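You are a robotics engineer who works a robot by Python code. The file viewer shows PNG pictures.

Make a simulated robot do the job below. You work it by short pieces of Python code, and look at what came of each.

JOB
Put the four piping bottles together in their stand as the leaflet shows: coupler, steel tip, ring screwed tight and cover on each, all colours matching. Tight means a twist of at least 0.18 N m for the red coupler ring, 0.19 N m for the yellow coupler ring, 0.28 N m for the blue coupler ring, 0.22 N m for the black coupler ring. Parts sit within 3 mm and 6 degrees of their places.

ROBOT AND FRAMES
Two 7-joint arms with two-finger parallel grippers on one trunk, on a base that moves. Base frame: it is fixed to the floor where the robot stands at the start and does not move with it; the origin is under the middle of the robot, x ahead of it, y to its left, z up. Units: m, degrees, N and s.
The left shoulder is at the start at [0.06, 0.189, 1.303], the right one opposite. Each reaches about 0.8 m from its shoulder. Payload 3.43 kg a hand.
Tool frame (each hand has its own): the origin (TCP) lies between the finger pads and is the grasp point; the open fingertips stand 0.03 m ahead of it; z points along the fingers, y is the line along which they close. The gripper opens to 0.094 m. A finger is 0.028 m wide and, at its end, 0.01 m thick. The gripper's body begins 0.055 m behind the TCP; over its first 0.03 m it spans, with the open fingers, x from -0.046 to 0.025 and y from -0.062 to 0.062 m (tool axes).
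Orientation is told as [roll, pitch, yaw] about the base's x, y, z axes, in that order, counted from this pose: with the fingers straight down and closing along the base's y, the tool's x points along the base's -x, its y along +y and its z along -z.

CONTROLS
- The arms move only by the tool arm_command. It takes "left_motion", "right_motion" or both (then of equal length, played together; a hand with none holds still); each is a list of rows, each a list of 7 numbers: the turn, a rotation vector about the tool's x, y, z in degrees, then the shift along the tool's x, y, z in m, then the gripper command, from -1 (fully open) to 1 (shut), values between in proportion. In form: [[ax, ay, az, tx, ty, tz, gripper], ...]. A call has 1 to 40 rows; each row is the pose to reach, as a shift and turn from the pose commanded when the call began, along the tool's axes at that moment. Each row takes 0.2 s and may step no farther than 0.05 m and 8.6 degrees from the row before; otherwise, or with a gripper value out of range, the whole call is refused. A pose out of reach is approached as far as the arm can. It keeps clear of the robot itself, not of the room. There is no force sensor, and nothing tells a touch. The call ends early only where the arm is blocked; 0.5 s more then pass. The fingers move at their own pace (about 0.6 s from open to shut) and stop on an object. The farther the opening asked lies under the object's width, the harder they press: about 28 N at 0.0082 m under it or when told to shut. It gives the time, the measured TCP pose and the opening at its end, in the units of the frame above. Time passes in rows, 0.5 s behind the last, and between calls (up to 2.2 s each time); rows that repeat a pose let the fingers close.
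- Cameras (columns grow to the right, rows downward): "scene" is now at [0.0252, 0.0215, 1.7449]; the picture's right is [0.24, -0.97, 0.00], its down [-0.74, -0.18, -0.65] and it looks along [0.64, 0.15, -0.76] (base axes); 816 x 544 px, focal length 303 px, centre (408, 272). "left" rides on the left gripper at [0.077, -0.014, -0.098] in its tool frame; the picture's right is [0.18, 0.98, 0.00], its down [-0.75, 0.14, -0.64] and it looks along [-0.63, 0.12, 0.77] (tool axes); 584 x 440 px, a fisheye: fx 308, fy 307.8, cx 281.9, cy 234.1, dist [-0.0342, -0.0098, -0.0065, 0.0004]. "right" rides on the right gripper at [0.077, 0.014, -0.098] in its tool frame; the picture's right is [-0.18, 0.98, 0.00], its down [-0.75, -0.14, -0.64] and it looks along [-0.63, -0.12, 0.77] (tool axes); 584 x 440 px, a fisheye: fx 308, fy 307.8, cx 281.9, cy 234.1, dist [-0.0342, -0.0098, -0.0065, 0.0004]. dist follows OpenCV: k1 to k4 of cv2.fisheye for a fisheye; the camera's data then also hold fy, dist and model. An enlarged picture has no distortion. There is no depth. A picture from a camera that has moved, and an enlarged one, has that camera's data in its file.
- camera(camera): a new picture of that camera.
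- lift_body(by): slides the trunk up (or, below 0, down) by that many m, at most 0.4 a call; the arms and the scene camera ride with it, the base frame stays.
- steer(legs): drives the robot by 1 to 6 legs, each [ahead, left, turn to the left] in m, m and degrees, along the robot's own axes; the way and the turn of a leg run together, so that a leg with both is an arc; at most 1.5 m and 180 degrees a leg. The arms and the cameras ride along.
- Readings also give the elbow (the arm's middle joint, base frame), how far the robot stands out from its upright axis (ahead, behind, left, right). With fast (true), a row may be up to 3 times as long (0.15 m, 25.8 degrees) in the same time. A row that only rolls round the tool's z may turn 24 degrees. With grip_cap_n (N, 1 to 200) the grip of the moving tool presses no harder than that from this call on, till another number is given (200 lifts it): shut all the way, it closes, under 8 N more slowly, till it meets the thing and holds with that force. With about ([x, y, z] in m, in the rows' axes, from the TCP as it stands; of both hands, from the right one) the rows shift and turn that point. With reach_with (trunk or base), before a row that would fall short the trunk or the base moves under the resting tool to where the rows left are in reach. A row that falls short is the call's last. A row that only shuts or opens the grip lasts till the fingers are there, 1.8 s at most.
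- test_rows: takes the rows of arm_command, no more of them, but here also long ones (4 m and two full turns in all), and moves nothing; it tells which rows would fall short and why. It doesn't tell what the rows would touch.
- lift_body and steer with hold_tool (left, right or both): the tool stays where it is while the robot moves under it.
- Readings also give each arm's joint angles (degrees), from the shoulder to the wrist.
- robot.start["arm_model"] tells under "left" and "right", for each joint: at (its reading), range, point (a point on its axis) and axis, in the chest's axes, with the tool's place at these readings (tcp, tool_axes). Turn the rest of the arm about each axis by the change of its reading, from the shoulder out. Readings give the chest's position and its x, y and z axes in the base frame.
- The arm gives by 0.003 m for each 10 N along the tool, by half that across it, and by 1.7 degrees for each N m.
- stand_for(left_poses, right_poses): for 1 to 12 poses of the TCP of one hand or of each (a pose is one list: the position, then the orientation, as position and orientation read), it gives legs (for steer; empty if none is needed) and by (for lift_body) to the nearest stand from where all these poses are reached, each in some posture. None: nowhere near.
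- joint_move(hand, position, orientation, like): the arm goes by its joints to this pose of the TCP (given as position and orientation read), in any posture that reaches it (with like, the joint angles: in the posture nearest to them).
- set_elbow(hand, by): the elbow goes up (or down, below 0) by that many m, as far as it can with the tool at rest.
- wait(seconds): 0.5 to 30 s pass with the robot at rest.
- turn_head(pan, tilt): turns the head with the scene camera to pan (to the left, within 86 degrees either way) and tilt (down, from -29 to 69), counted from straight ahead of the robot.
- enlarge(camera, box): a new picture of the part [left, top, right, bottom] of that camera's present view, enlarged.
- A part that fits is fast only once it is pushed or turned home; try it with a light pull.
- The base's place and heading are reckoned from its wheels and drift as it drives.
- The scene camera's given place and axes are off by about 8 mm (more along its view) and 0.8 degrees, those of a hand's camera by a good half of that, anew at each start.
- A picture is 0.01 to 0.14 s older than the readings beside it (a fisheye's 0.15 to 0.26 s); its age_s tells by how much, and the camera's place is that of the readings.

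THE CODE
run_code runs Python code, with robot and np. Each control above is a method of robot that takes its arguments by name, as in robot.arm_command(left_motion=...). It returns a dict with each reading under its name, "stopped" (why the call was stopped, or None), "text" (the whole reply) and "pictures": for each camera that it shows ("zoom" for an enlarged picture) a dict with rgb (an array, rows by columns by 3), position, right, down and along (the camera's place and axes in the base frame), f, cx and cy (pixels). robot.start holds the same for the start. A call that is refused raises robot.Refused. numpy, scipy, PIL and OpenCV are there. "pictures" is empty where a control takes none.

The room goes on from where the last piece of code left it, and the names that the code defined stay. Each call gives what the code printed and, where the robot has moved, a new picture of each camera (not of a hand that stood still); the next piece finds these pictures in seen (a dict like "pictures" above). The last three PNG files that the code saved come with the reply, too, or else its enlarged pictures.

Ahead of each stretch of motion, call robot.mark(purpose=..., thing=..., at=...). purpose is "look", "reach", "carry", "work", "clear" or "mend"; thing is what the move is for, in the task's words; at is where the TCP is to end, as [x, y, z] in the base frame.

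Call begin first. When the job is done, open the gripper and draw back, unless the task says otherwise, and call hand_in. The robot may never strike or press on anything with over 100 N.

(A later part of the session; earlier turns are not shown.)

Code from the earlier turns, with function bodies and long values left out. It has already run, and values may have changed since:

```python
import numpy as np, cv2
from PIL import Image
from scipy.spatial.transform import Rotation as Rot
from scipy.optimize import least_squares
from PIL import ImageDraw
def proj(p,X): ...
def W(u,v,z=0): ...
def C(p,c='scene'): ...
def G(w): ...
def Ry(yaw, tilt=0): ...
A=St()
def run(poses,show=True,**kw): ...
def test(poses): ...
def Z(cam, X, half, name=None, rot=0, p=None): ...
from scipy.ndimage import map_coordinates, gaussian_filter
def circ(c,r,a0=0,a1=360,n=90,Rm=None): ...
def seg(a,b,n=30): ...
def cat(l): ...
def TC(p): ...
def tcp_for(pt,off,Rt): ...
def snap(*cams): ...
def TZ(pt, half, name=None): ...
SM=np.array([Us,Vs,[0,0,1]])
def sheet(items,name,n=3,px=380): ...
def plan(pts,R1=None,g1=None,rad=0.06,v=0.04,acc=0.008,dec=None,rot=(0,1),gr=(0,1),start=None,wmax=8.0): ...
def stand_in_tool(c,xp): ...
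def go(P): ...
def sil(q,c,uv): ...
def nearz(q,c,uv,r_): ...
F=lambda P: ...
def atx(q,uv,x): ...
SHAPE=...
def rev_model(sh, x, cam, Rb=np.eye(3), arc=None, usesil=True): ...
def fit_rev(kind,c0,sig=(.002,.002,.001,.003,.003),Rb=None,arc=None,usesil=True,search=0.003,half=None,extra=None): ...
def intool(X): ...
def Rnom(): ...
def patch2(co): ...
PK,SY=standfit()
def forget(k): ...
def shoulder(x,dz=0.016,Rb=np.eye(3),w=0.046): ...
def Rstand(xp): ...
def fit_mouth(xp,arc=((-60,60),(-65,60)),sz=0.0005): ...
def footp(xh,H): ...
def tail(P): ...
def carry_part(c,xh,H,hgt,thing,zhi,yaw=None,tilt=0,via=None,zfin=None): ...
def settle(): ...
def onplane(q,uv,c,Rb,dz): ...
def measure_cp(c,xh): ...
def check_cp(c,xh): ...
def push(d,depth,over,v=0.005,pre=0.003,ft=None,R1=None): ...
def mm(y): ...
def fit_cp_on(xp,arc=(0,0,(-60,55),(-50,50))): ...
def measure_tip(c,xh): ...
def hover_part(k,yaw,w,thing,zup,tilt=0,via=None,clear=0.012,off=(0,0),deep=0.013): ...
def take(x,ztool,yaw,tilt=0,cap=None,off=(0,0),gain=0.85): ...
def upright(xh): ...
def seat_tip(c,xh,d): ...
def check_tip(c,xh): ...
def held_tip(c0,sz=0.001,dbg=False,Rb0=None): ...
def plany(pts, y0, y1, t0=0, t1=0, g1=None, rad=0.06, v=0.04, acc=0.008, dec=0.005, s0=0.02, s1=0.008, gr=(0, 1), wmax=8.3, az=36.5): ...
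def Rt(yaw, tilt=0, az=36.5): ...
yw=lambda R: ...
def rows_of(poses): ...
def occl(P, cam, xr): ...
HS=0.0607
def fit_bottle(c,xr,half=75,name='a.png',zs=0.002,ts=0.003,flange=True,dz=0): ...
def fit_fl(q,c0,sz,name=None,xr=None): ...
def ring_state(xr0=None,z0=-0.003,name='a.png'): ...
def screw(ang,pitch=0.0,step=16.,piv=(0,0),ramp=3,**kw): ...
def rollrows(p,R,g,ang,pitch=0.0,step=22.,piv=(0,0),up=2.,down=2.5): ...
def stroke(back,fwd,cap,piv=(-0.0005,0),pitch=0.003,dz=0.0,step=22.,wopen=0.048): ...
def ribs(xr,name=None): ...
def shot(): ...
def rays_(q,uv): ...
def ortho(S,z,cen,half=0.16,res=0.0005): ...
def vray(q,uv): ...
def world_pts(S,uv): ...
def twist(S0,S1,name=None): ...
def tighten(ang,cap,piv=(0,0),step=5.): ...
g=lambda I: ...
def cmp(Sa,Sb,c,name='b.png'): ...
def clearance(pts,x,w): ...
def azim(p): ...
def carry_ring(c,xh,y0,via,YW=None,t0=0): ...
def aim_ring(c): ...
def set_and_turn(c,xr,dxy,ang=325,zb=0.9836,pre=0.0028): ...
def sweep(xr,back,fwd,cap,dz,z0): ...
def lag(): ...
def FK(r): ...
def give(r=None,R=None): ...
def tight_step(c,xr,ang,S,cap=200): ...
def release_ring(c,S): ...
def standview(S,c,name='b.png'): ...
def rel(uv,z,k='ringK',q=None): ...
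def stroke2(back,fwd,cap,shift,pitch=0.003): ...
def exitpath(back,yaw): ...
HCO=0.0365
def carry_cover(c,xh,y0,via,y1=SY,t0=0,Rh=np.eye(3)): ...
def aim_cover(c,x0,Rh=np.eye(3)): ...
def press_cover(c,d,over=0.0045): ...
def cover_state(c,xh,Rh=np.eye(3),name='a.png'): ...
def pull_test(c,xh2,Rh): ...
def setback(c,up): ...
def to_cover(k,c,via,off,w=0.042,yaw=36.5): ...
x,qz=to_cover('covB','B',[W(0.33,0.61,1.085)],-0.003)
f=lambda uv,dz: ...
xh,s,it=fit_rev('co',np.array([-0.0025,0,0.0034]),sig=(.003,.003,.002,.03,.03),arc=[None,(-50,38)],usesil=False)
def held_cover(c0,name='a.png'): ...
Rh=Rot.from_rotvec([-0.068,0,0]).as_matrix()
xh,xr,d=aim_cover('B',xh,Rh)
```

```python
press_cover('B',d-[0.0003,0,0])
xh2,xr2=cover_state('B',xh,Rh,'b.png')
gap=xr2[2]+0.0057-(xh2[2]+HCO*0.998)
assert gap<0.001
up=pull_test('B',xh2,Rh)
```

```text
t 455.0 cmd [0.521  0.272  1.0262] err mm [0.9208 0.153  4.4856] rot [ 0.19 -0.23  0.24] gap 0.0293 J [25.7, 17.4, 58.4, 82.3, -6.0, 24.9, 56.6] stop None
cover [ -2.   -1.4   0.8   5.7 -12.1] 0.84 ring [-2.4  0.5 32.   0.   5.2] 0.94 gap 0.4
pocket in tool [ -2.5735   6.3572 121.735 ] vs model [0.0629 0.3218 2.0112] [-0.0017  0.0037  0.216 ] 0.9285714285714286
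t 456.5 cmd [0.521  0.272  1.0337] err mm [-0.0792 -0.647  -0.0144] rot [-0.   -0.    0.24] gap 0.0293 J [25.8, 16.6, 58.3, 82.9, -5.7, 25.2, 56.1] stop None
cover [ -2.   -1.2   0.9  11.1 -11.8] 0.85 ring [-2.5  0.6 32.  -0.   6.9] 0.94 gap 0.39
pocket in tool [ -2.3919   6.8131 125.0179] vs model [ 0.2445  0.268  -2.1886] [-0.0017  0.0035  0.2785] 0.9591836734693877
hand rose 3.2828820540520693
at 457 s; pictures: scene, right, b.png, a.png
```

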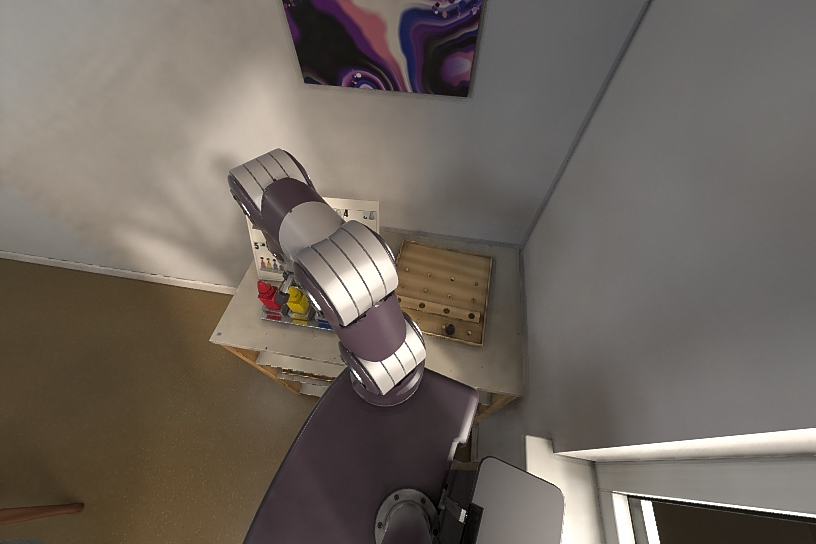

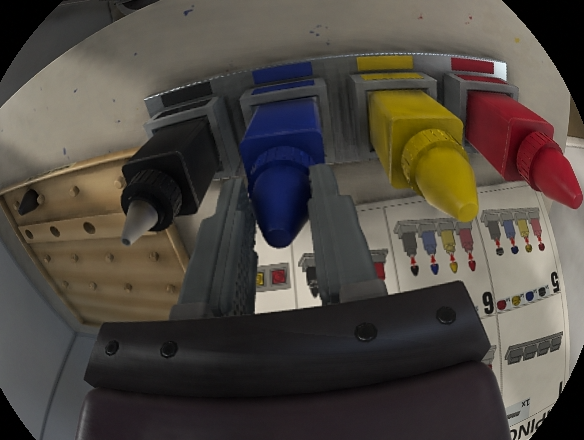

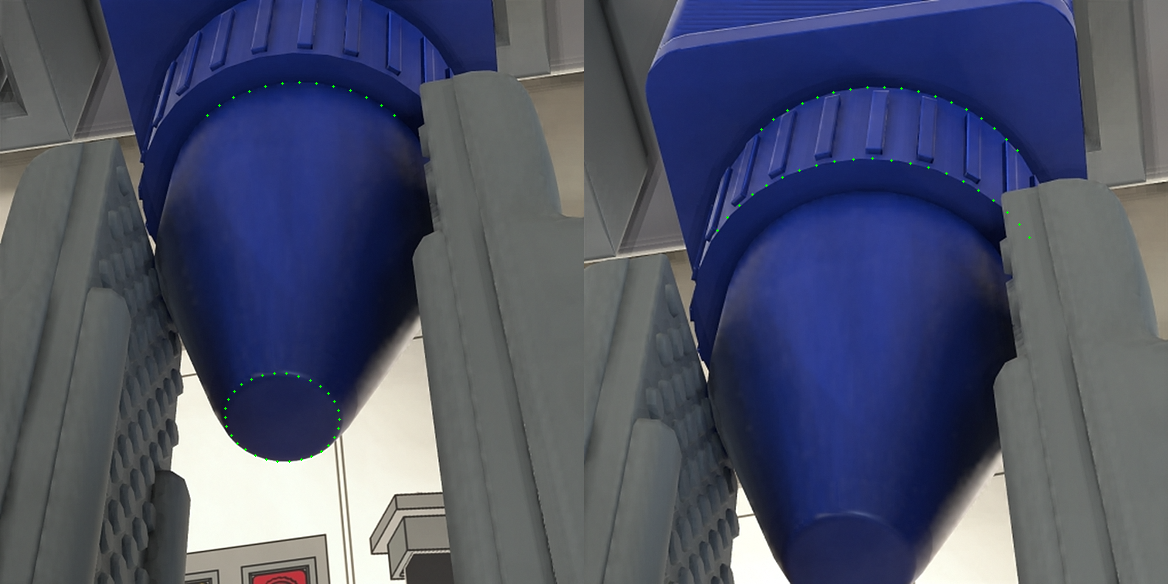

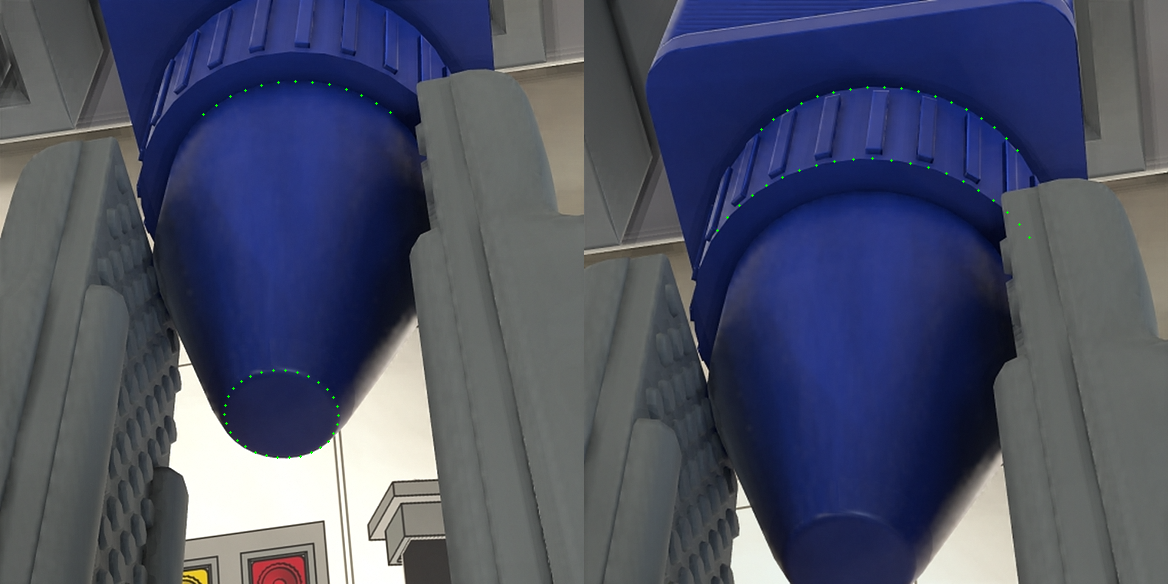

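```python
setback('B',up)
x,qz=to_cover('covK','K',[W(0.40,0.60,1.085)],0.0,w=0.042)
```

```text
t 463.0 cmd [ 0.7816 -0.0097  0.943 ] err mm [ 0.5362 -1.383  -0.9928] rot [-0.14  0.02  0.5 ] gap 0.0424 J [106.0, 20.8, 69.1, 86.8, -1.7, 3.4, -24.1] stop None
[-0.1751  1.6215 39.6945  4.6509 -0.0654] 0.8148148148148149 [ 0.7807 -0.0083  0.9033]
at 464 s; pictures: scene, right, a.png, b.png
```

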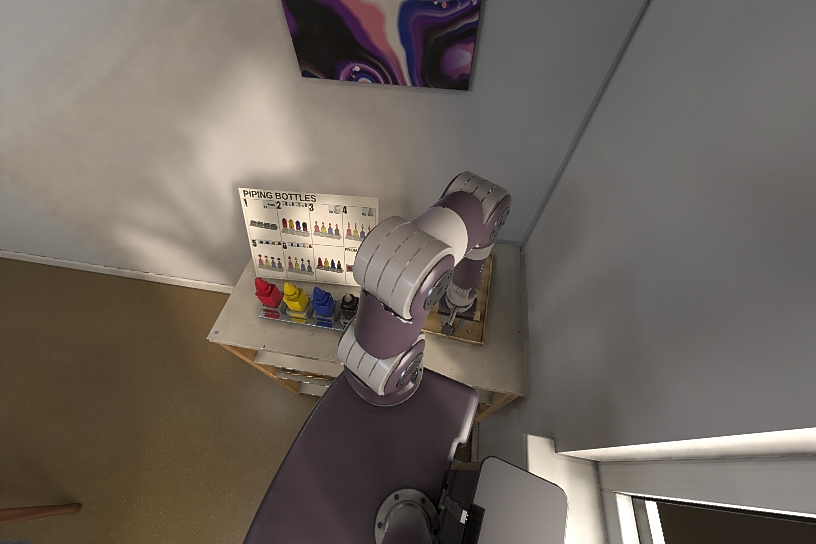

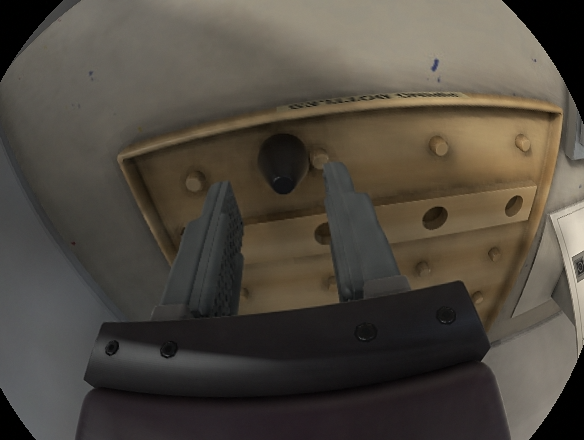

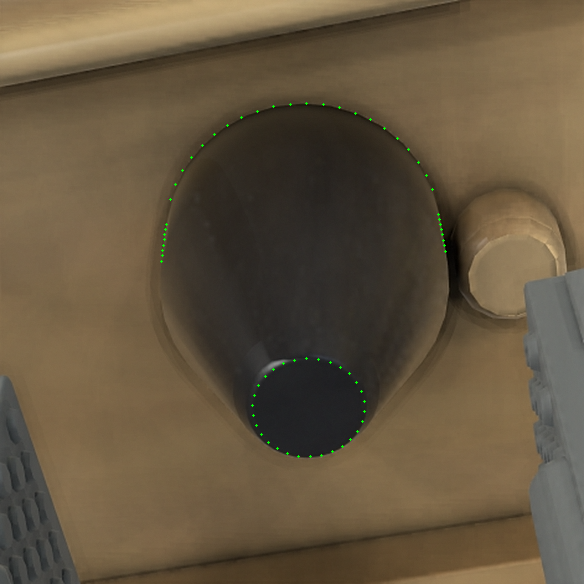

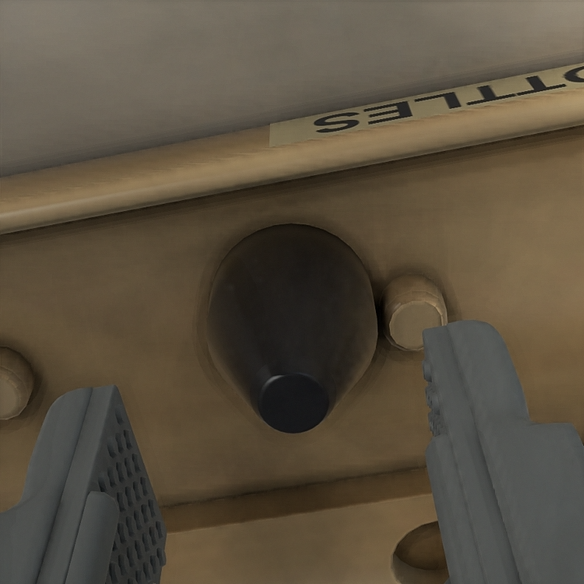

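```python
z=TZ(x[:3]+[-0.004,0.021,0.033],18,'a.png');qp=TC(z)
def pegm(y):
    c=x[:3]+[y[0],y[1],0.0365];a0=np.degrees(np.arctan2(*(qp['position']-c)[[1,0]]))
    return cat([circ(c,y[2],a0-80,a0+80,30),circ(c-[0,0,y[3]],y[4],a0-150,a0+70,40)])
I=Image.fromarray(qp['rgb']).resize((1168,1168),Image.BICUBIC).point(lambda v:int(255*(v/255)**0.7));I.save('a.png')
```

```text
at 464 s; pictures: a.png
```

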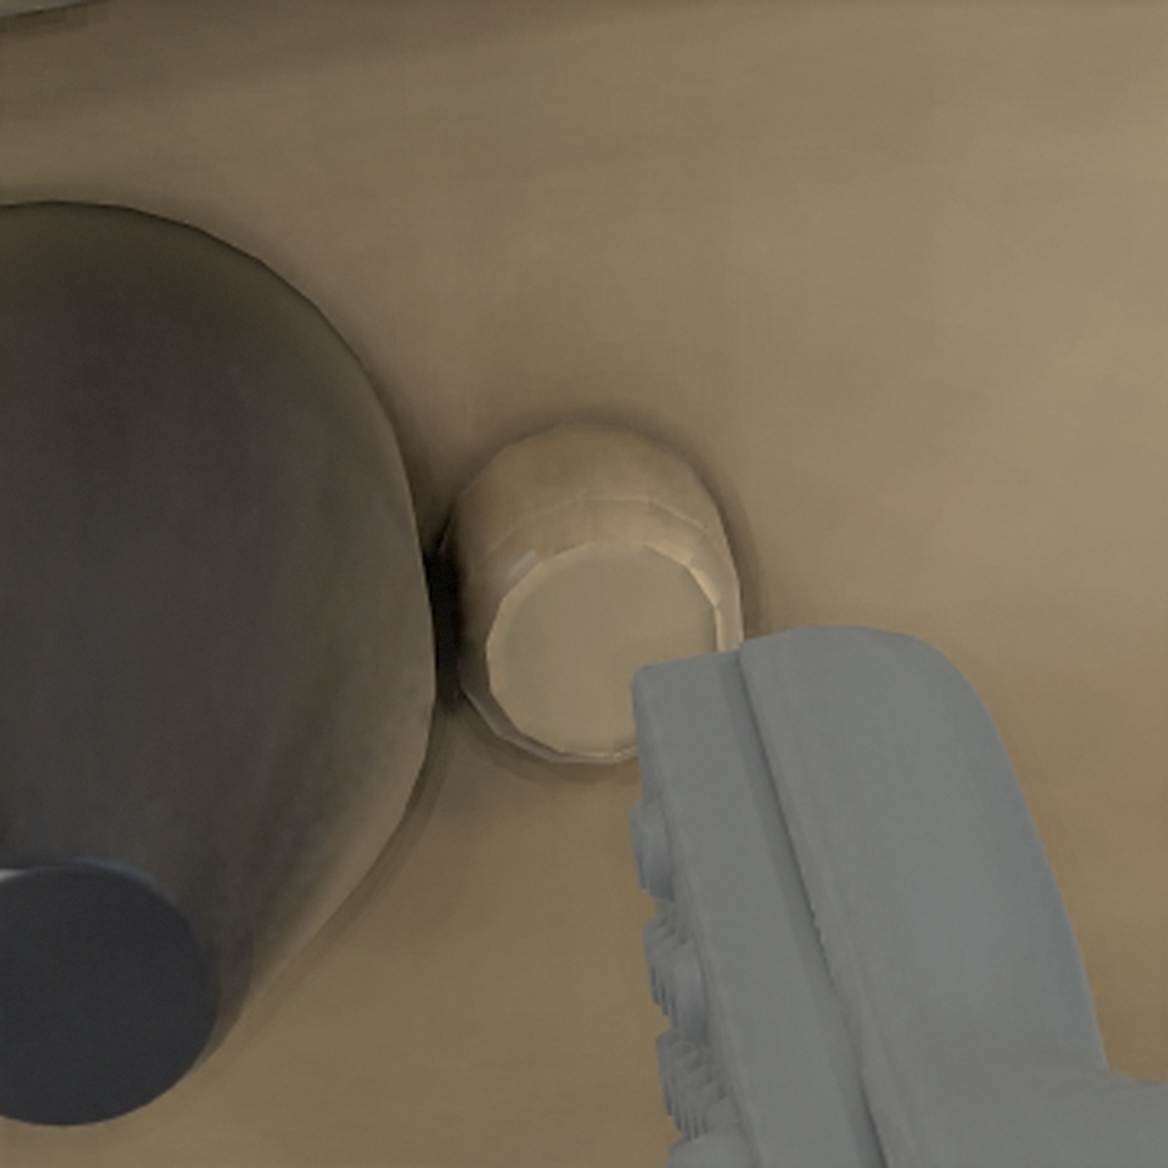

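```python
g=lambda uv,dz:onplane(qp,np.array(uv)/2.,x[:3],np.eye(3),dz)
B_=np.array([g(u,0.0365)[:2] for u in((442,548),(470,484),(520,438),(578,421),(640,430),(692,465),(724,530))])
def cfit(B_):
    so=least_squares(lambda y:np.hypot(*(B_-y[:2]).T)-y[2],np.r_[B_.mean(0)-[3,0],5.5]);return so.x
print('base',cfit(B_))
for h in (6,7,8,9,10):
    T_=np.array([g(u,0.0365-h/1000)[:2] for u in((486,655),(500,600),(540,560),(595,541),(650,545),(695,570),(718,612),(505,712),(550,746),(600,754))]);print(h,cfit(T_))
print('cover cylinder top by silhouette', sil(qp,x[:3],np.array((434,705))/2.))
```

```text
base [-4.2997 21.5883  5.8599]
6 [-5.6333 21.6567  4.786 ]
7 [-5.1605 21.6104  4.7725]
8 [-4.6635 21.5634  4.731 ]
9 [-4.157  21.5126  4.7169]
10 [-3.629  21.4674  4.6837]
cover cylinder top by silhouette (np.float64(14.39), np.float64(16.57))
at 464 s; pictures: none, as the robot has not moved
```

```python
take(x,0.0053,36.5,cap=7,off=(0,0.0002))
xh=held_cover(np.array([0,0,0.0045]))
```

```text
t 466.6 cmd [ 0.781  -0.0087  0.9086] err mm [0.1353 0.3572 0.1018] rot [-0.12 -0.34  0.1 ] gap 0.0294 J [105.7, 22.9, 76.4, 77.1, -1.2, 3.3, -24.1] stop None
held [ -0.3  -0.5   6.4 -23.    9.3] 0.83 [-18, -23, -66, -77, 23, 32, 52]
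at 467 s; pictures: scene, right, a.png
```

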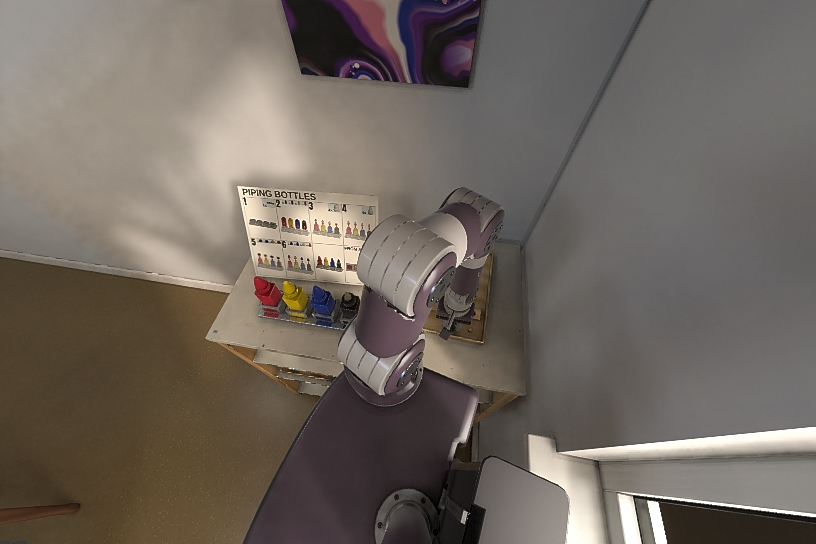

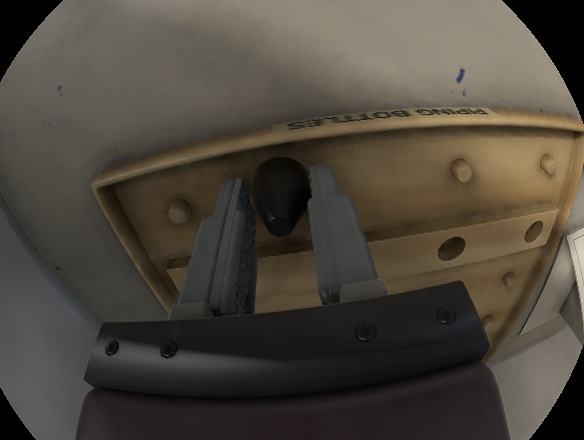

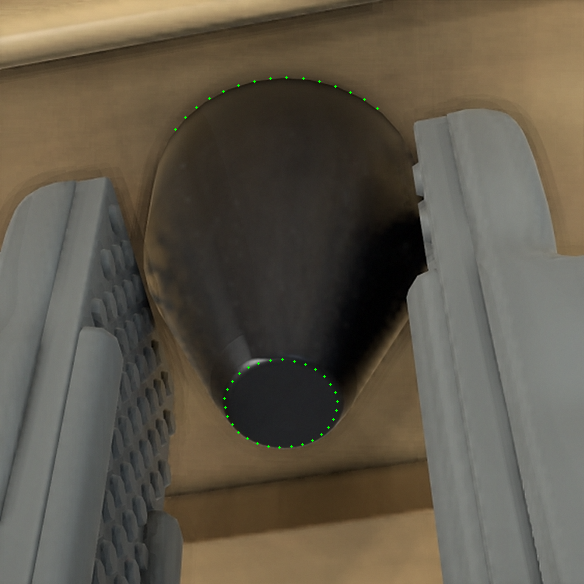

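```python
z=TZ(xh[:3]+[-0.002,-0.008,0.018],24);q=TC(z)
I=Image.fromarray(q['rgb']).resize((1168,1168),Image.BICUBIC).point(lambda v:int(255*(v/255)**0.6));d_=ImageDraw.Draw(I)
Rm=Rot.from_rotvec([xh[3],xh[4],0]).as_matrix()
for zj,col in((0.019,(255,0,0)),(0.022,(0,255,0)),(0.025,(0,120,255))):
    for u in (proj(q,circ([0,0,zj],0.015,-135,-70,22)[0]@Rm.T+xh[:3])+.5)*2-.5: d_.ellipse([u[0]-2,u[1]-2,u[0]+2,u[1]+2],fill=col)
I.save('a.png')
```

```text
at 467 s; pictures: a.png
```

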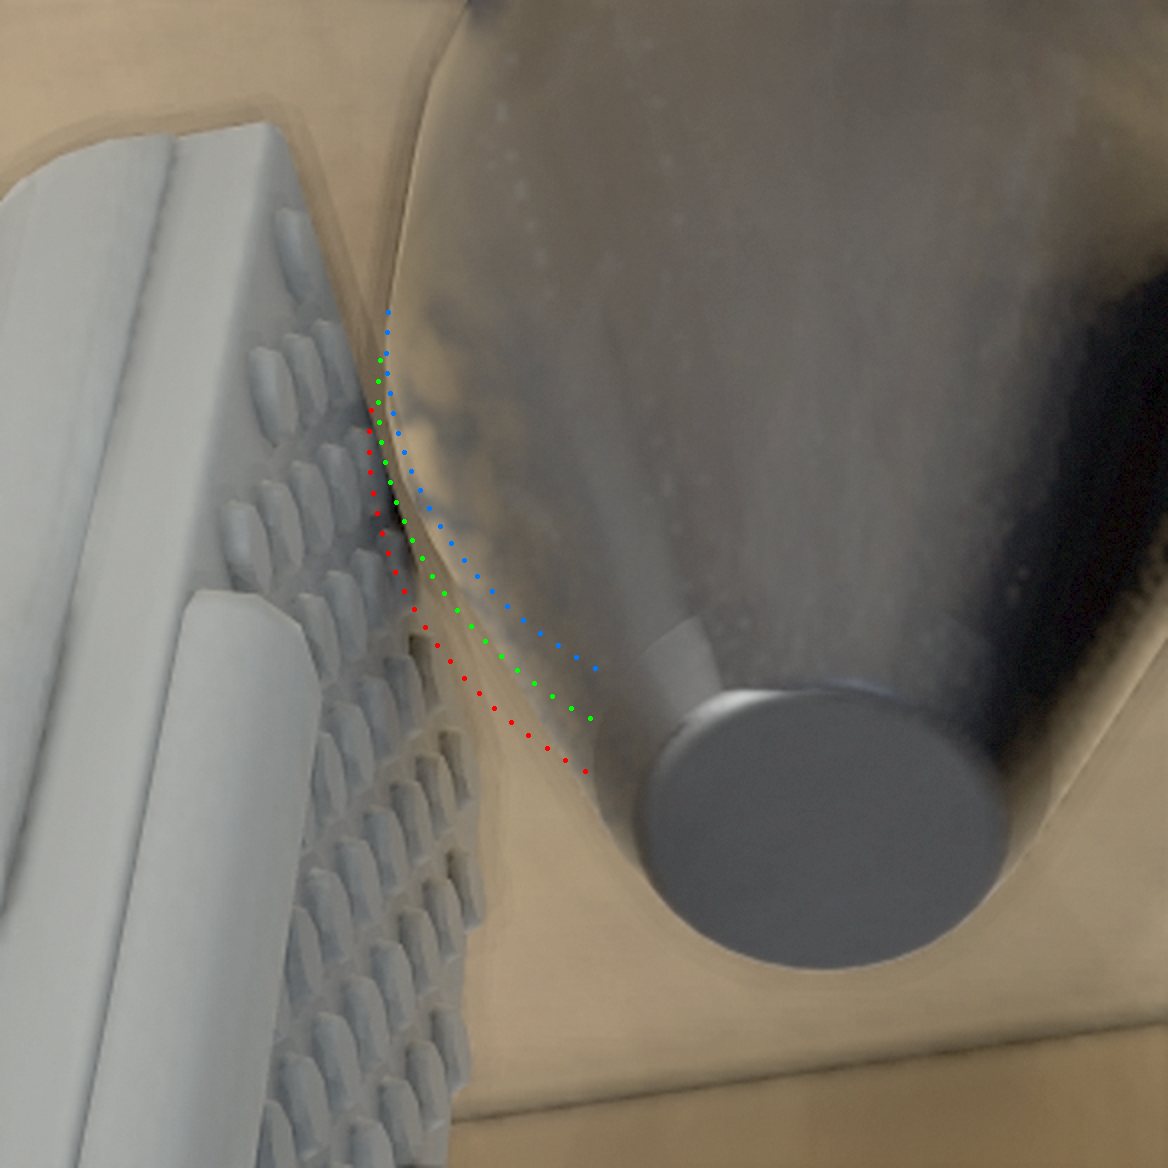

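```python
robot.mark(purpose='mend',thing='black cover: grip 2 mm deeper',at=[float(A.p[0]),float(A.p[1]),float(A.p[2]-0.0021)])
pz=A.p.copy();g=G(0.035)
run([(pz,A.R,g),(pz-[0,0,0.0013],A.R,g),(pz-[0,0,0.0021],A.R,g),(pz-[0,0,0.0021],A.R,g),(pz-[0,0,0.0021],A.R,1.0)],grip_cap_n=7);snap()
xh=held_cover(np.array([0,0,0.0045]))
```

```text
t 468.6 cmd [ 0.781  -0.0087  0.9065] err mm [ 1.0353  0.7572 -0.5982] rot [-0.3 -0.1  0.2] gap 0.0295 J [105.5, 23.2, 76.8, 76.4, -2.8, 3.5, -22.3] stop None
held [  0.5   1.1   1.5  39.1 -13.3] 0.84 [39, -38, -45, -119, 38, 78, 122]
at 469 s; pictures: scene, a.png
```

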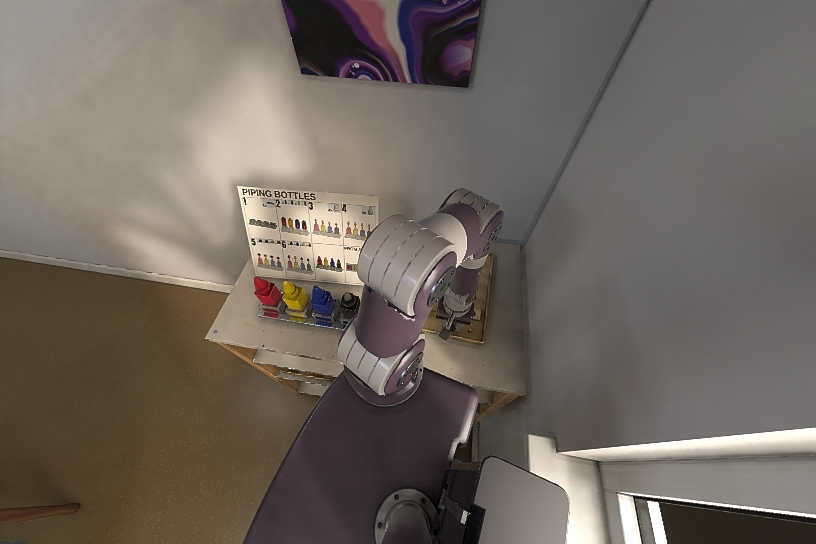

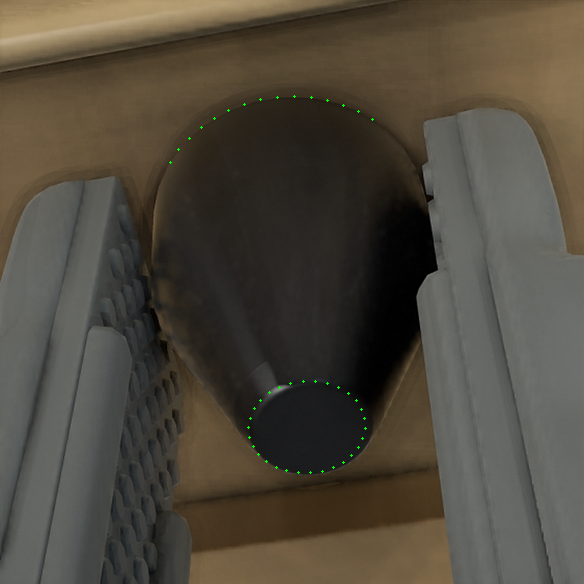

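```python
Rh=Rot.from_rotvec([0.04,0,0]).as_matrix()
c='K';R1=Ry(SY)@Rh.T;ft=xh[:3]+Rh[:,2]*HCO;t1=tcp_for(PK[c]+[0,0,0.117],ft,R1);zt=t1[2]+0.025
P=tail(plan([np.r_[A.p[:2],A.p[2]+0.09],W(0.40,0.59,zt),np.r_[t1[:2],zt],t1],R1,rad=[0.04,0.09,0.02],rot=(0.1,0.85)))
t=test(P);print(t);assert 'every' in t
robot.mark(purpose='carry',thing='black cover onto the black bottle',at=[float(t1[0]),float(t1[1]),float(t1[2]-0.033)])
run(P,grip_cap_n=200);settle()
x2=held_cover(xh,'b.png')
xh,xr,d=aim_cover('K',x2,Rot.from_rotvec([x2[3],0,0]).as_matrix())
```

```text
every row is in reach
t 472.7 cmd [0.5802 0.2067 1.0613] err mm [-0.6486 -1.2034  0.2001] rot [ 0.14 -0.15  0.14] gap 0.029 J [41.0, 4.6, 52.6, 107.8, 7.8, 13.6, 28.4] stop None
held [ 0.3  1.6  1.3 53.8 -8.2] 0.8 [54, -16, -24, -99, 50, 52, 108]
cover [ 0.2751  1.5966  1.3255 -0.0168 -6.9756] 0.8
ring [ 0.834  -1.4581 62.6917  0.038   4.3653] 0.87 vs model [ 0.3137 -0.045  -2.7468]
foot [ 0.0209 -0.3657 37.7718] d tool [ 0.8132 -1.0925 24.9199] d world [ -0.5602  -0.5971 -24.9437]
at 473 s; pictures: scene, right, b.png, a.png
```

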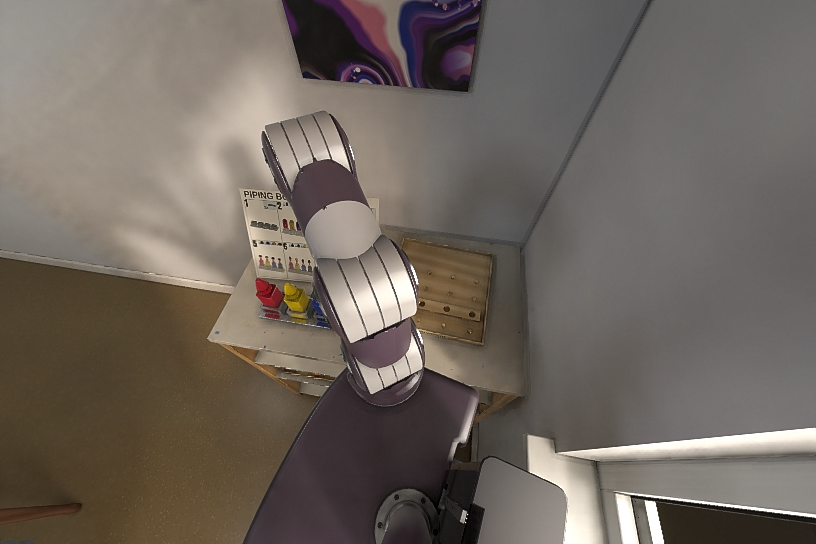

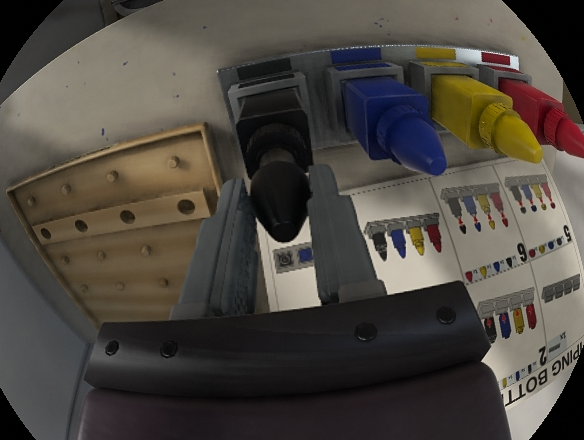

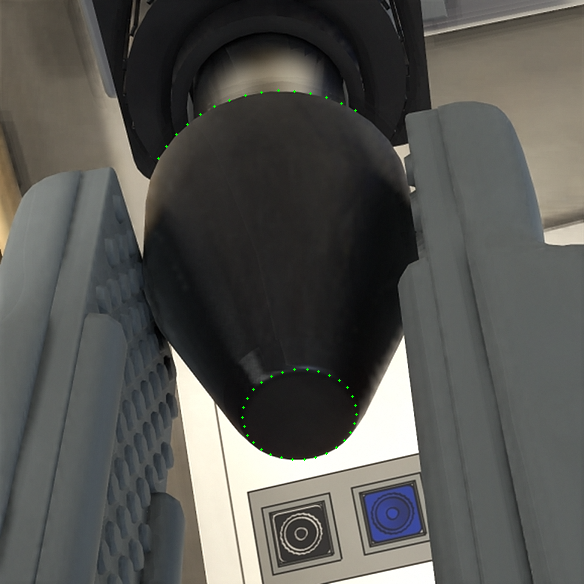

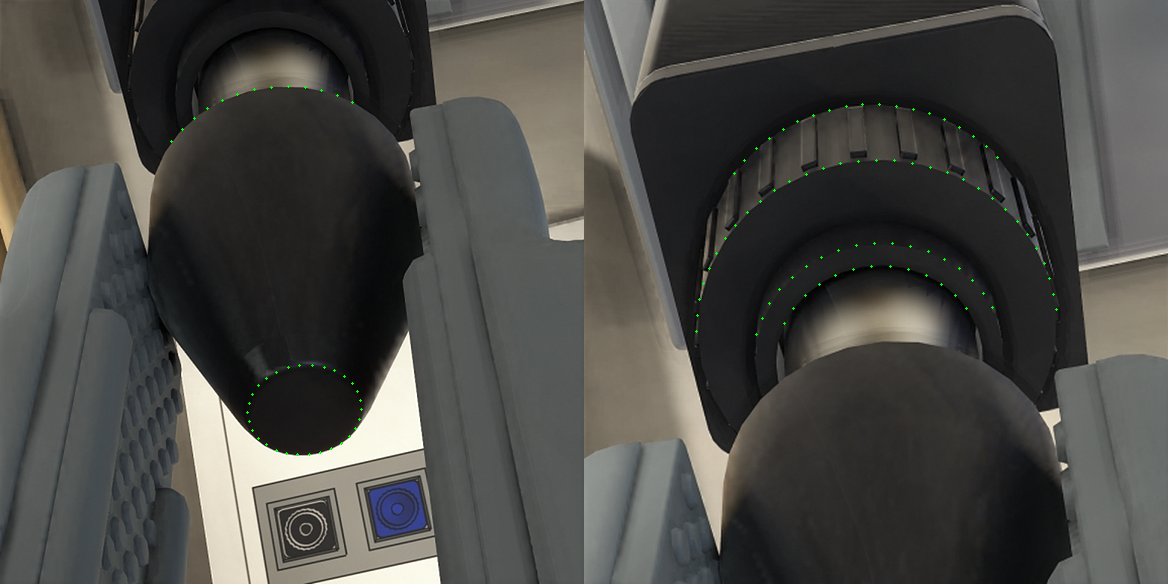

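```python
Rh=Rot.from_rotvec([x2[3],0,0]).as_matrix()
press_cover('K',d-[0.0002,0,0])
xh2,xr2=cover_state('K',xh,Rh,'b.png')
gap=xr2[2]+0.0057-(xh2[2]+HCO*0.998)
assert gap<0.0012
up=pull_test('K',xh2,Rh)
```

```text
t 475.6 cmd [0.5798 0.2062 1.0262] err mm [-1.1413  0.0647  3.5438] rot [ 0.35 -0.1  -0.06] gap 0.0289 J [41.0, 9.0, 56.9, 103.5, 12.0, 9.2, 24.2] stop None
cover [ 0.2  1.4  1.3 -2.7 -8.5] 0.76 ring [-0.1 -0.1 32.4  0.1  5.6] 1.0 gap 0.41
pocket in tool [ -0.1079  -4.1131 122.1316] vs model [-0.0151 -0.6213  2.3765] [-0.0016  0.0037 -0.0187] 0.9693877551020408
t 477.0 cmd [0.5798 0.2062 1.0337] err mm [-0.4413 -0.8353  0.4438] rot [ 0.07 -0.07  0.04] gap 0.0289 J [40.9, 8.5, 56.2, 104.4, 11.1, 9.5, 25.0] stop None
cover [  0.1   1.5   1.4   7.4 -11.3] 0.79 ring [-0.3 -0.1 32.9  0.1  6.3] 1.0 gap 0.81
pocket in tool [ -0.3266  -4.0407 125.1709] vs model [-0.2338 -0.249  -2.0783] [-0.0019  0.0037  0.123 ] 0.9948979591836735
hand rose 3.039258314739626
at 478 s; pictures: scene, right, b.png, a.png
```

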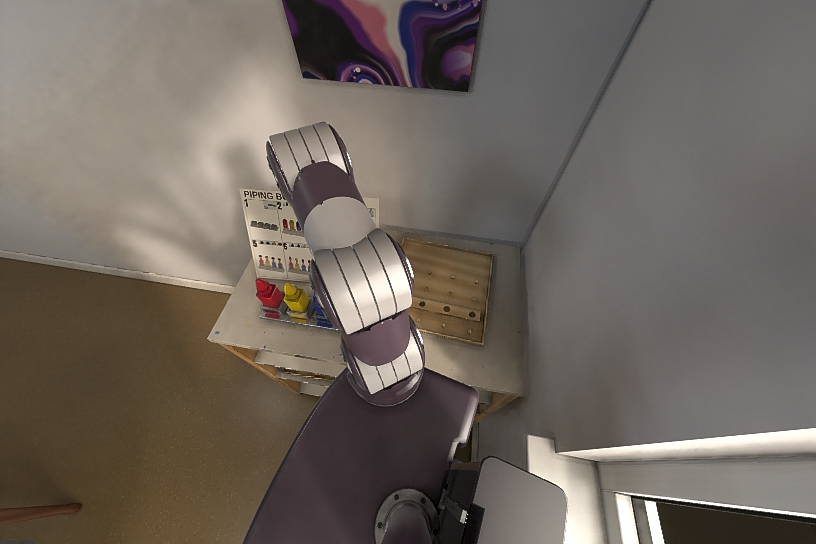

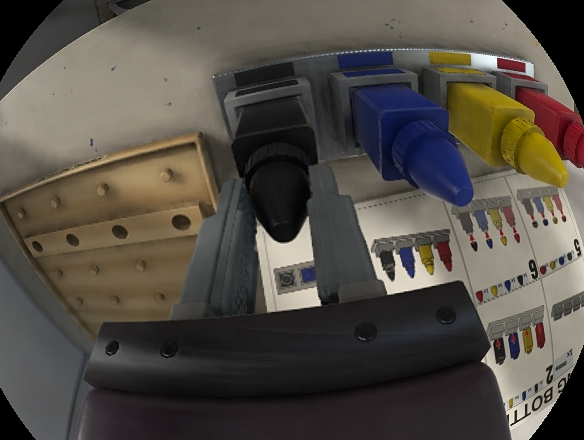

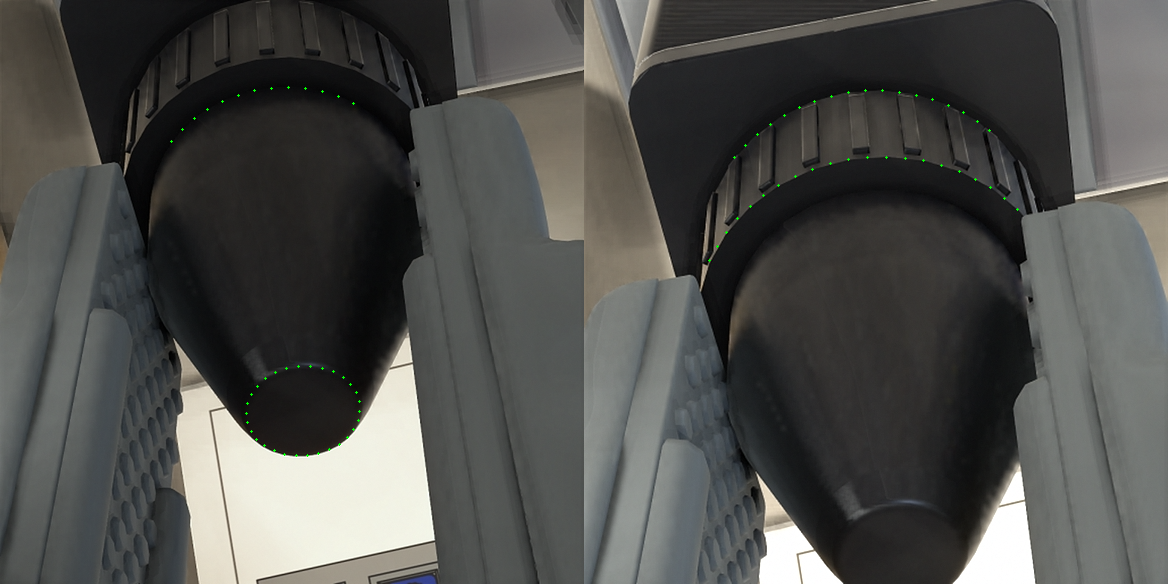

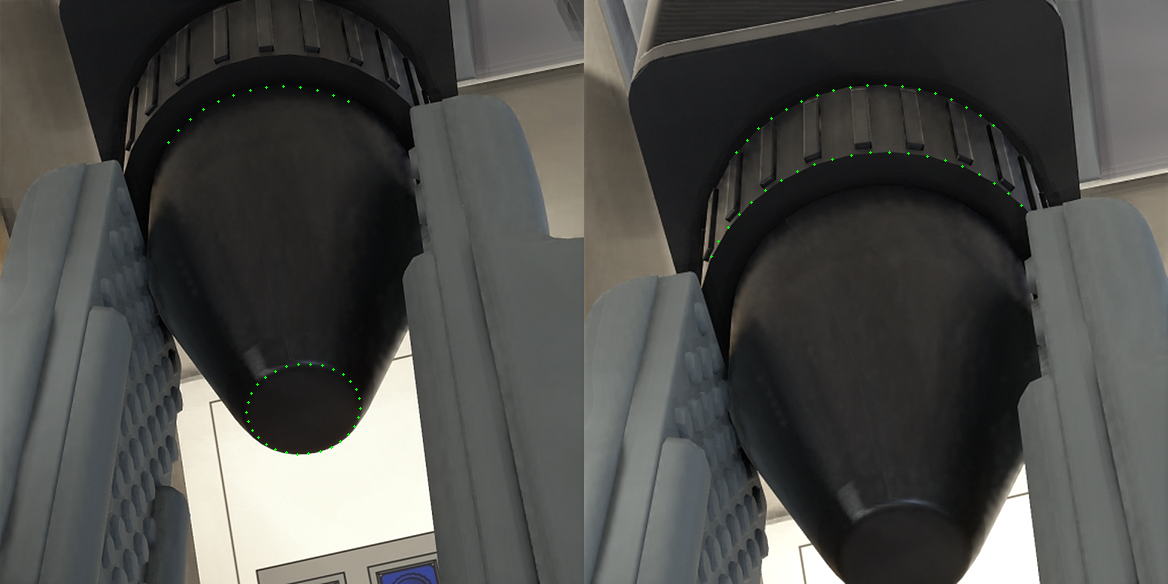

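```python
setback('K',up+0.001)
end=W(0.44,0.60,1.12)
robot.mark(purpose='clear',thing='draw back from the finished bottles',at=[float(v_) for v_ in end])
P=tail(plan([np.r_[A.p[:2],1.115],end],Ry(70),-1.0,rad=0.035,rot=(0.25,0.95),gr=(0.2,0.7)))
go(P);settle();snap('scene')
cen=(PK['Y']+PK['B'])/2+[0,0,0.05]
z=Z('scene',cen,48,'a.png');qs=C(z,'scene')
z=Z('right',cen,75,'b.png')
```

```text
t 481.9 cmd [0.742  0.0553 1.12  ] err mm [0.014  0.5117 0.5   ] rot [ 0.03 -0.22 -0.  ] gap 0.0939 J [89.3, -5.6, 47.2, 116.4, 0.0, 21.8, -42.3] stop None
at 482 s; pictures: scene, right, a.png, b.png
```

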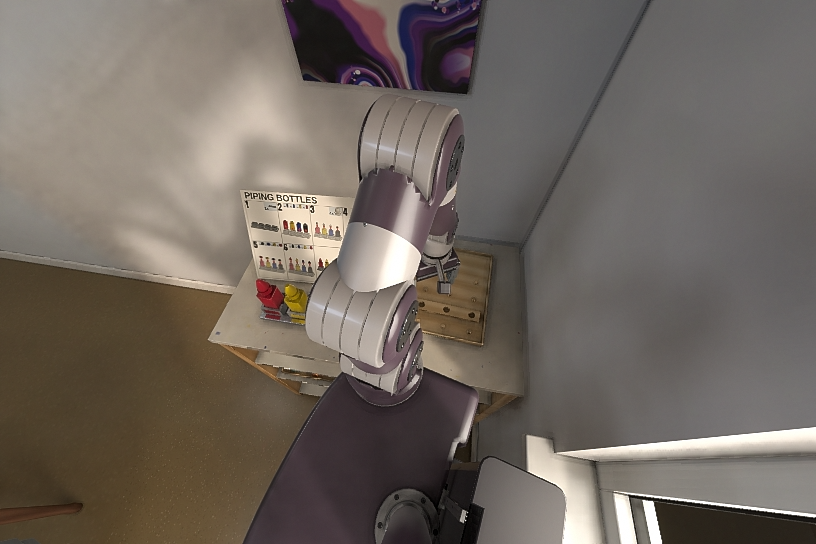

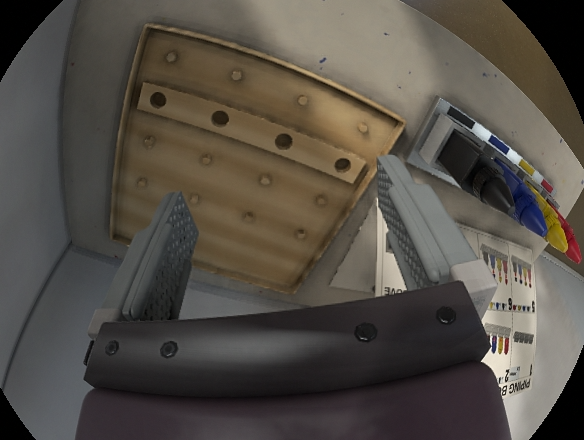

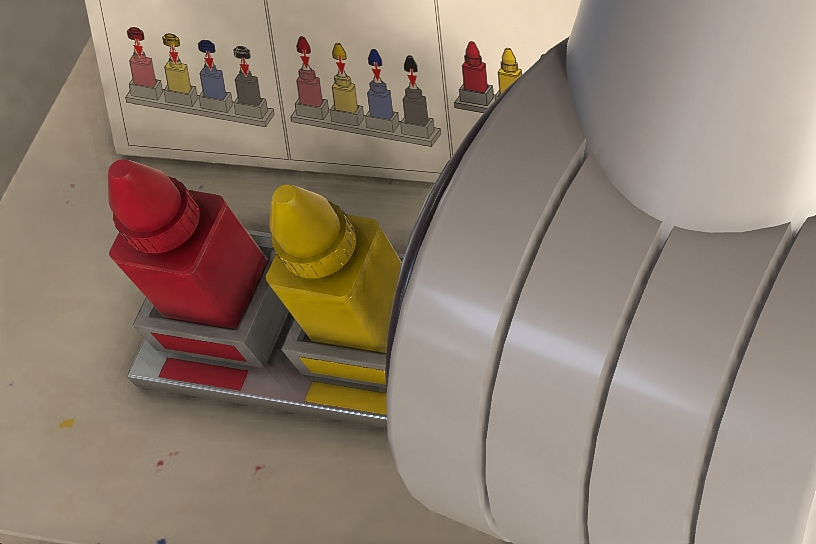

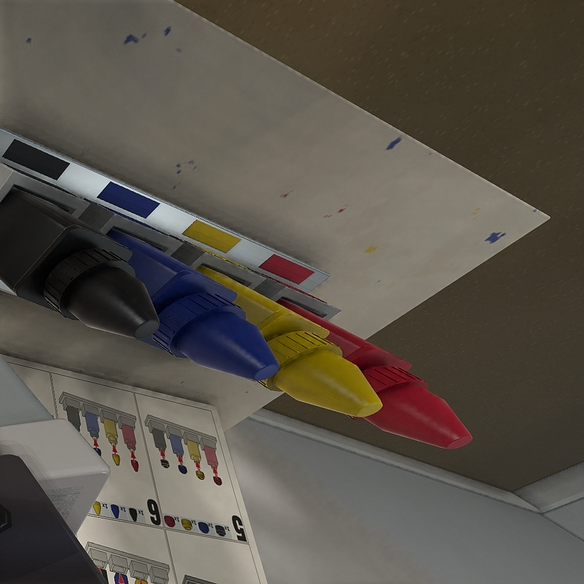

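```python
SHAPE['ct']={'circ':[(0.0052,0,180)],'sil':[],'H':0.004}
its=[]
for c in 'KBYR':
    c0=intool(PK[c]+[0,0,0.1212]);x_,s,it=fit_rev('ct',c0,sig=(.003,.003,.0003,.001,.001),search=0.005,half=22);its.append(it)
    print(c,'top off (stand axes, mm)',(SM@A.R@(x_[:3]-c0)*1000).round(1),round(s,2))
sheet(its,'a.png',n=4,px=290)
def sq(c):
    h=0.023;e=0.017;P_,_=cat([seg([h,-e,0],[h,e,0],8),seg([-h,-e,0],[-h,e,0],8),seg([-e,h,0],[e,h,0],8),seg([-e,-h,0],[e,-h,0],8)]);return np.vstack([P_@SM+PK[c]+[0,0,HS+0.001],circ(PK[c]+[0,0,0.1212],0.0052,n=14)[0]])
z=Z('scene',(PK['R']+PK['Y'])/2+[0,0,0.07],26);q1=C(z,'scene')
z=TZ(intool((PK['K']*0.7+PK['B']*0.3)+[0,0,0.07]),52);q2=TC(z)
for q_,P_,nm in((q1,np.vstack([sq('R'),sq('Y')]),'b.png'),(q2,(np.vstack([sq('K'),sq('B')])-A.p)@A.R,'c.png')):
    I=Image.fromarray(q_['rgb']).point(lambda v:int(255*(v/255)**0.7));d_=ImageDraw.Draw(I)
    for u in proj(q_,P_): d_.ellipse([u[0]-1,u[1]-1,u[0]+1,u[1]+1],fill=(0,255,0))
    I.save(nm)
```

```text
K top off (stand axes, mm) [-0.6  0.4 -0. ] 0.82
B top off (stand axes, mm) [-1.1  0.5  0. ] 0.82
Y top off (stand axes, mm) [-1.8  0.7  0. ] 0.9
R top off (stand axes, mm) [-2.8  1.1  0. ] 0.95
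at 482 s; pictures: a.png, b.png, c.png
```

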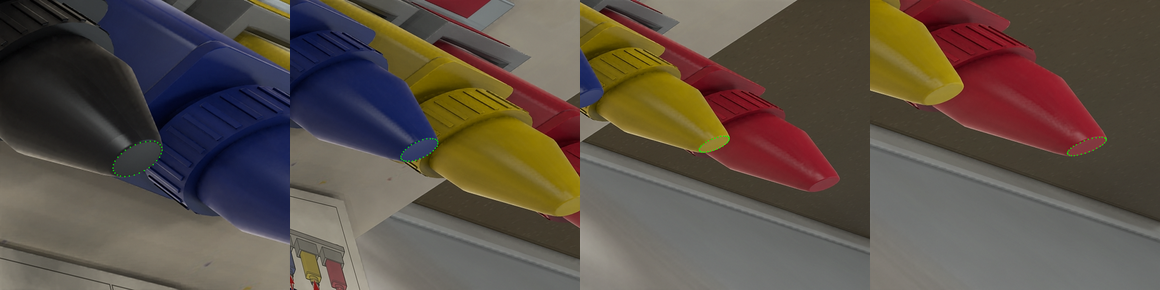

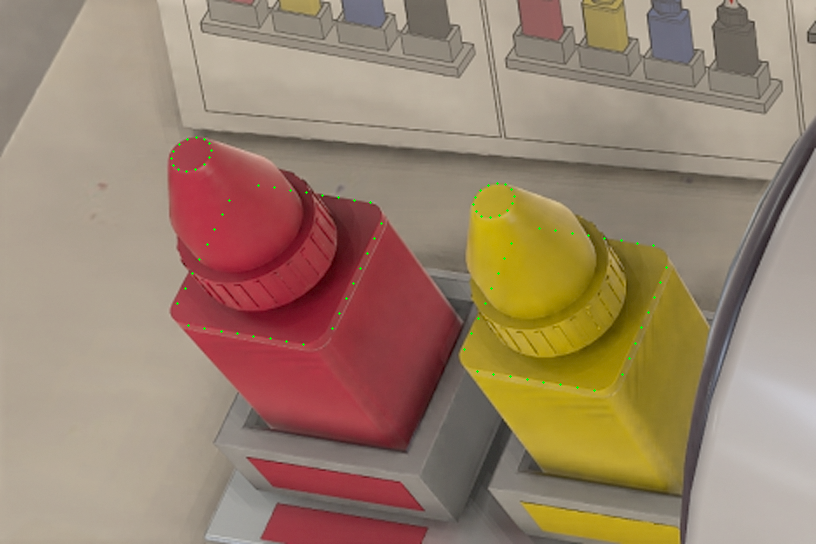

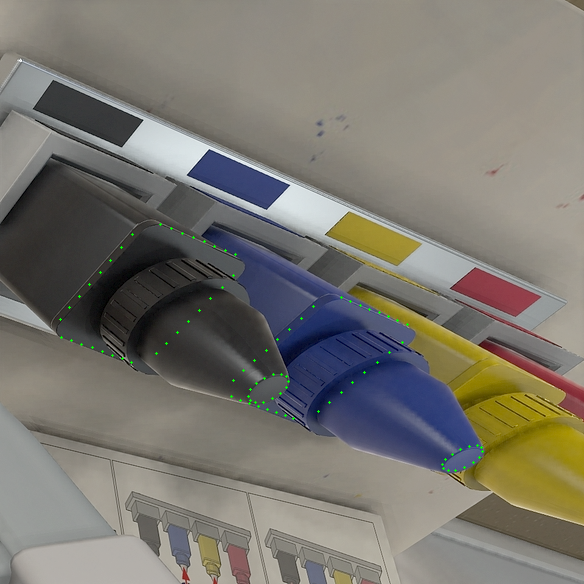

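Request:
hand_in()

```text
Handed in.
```

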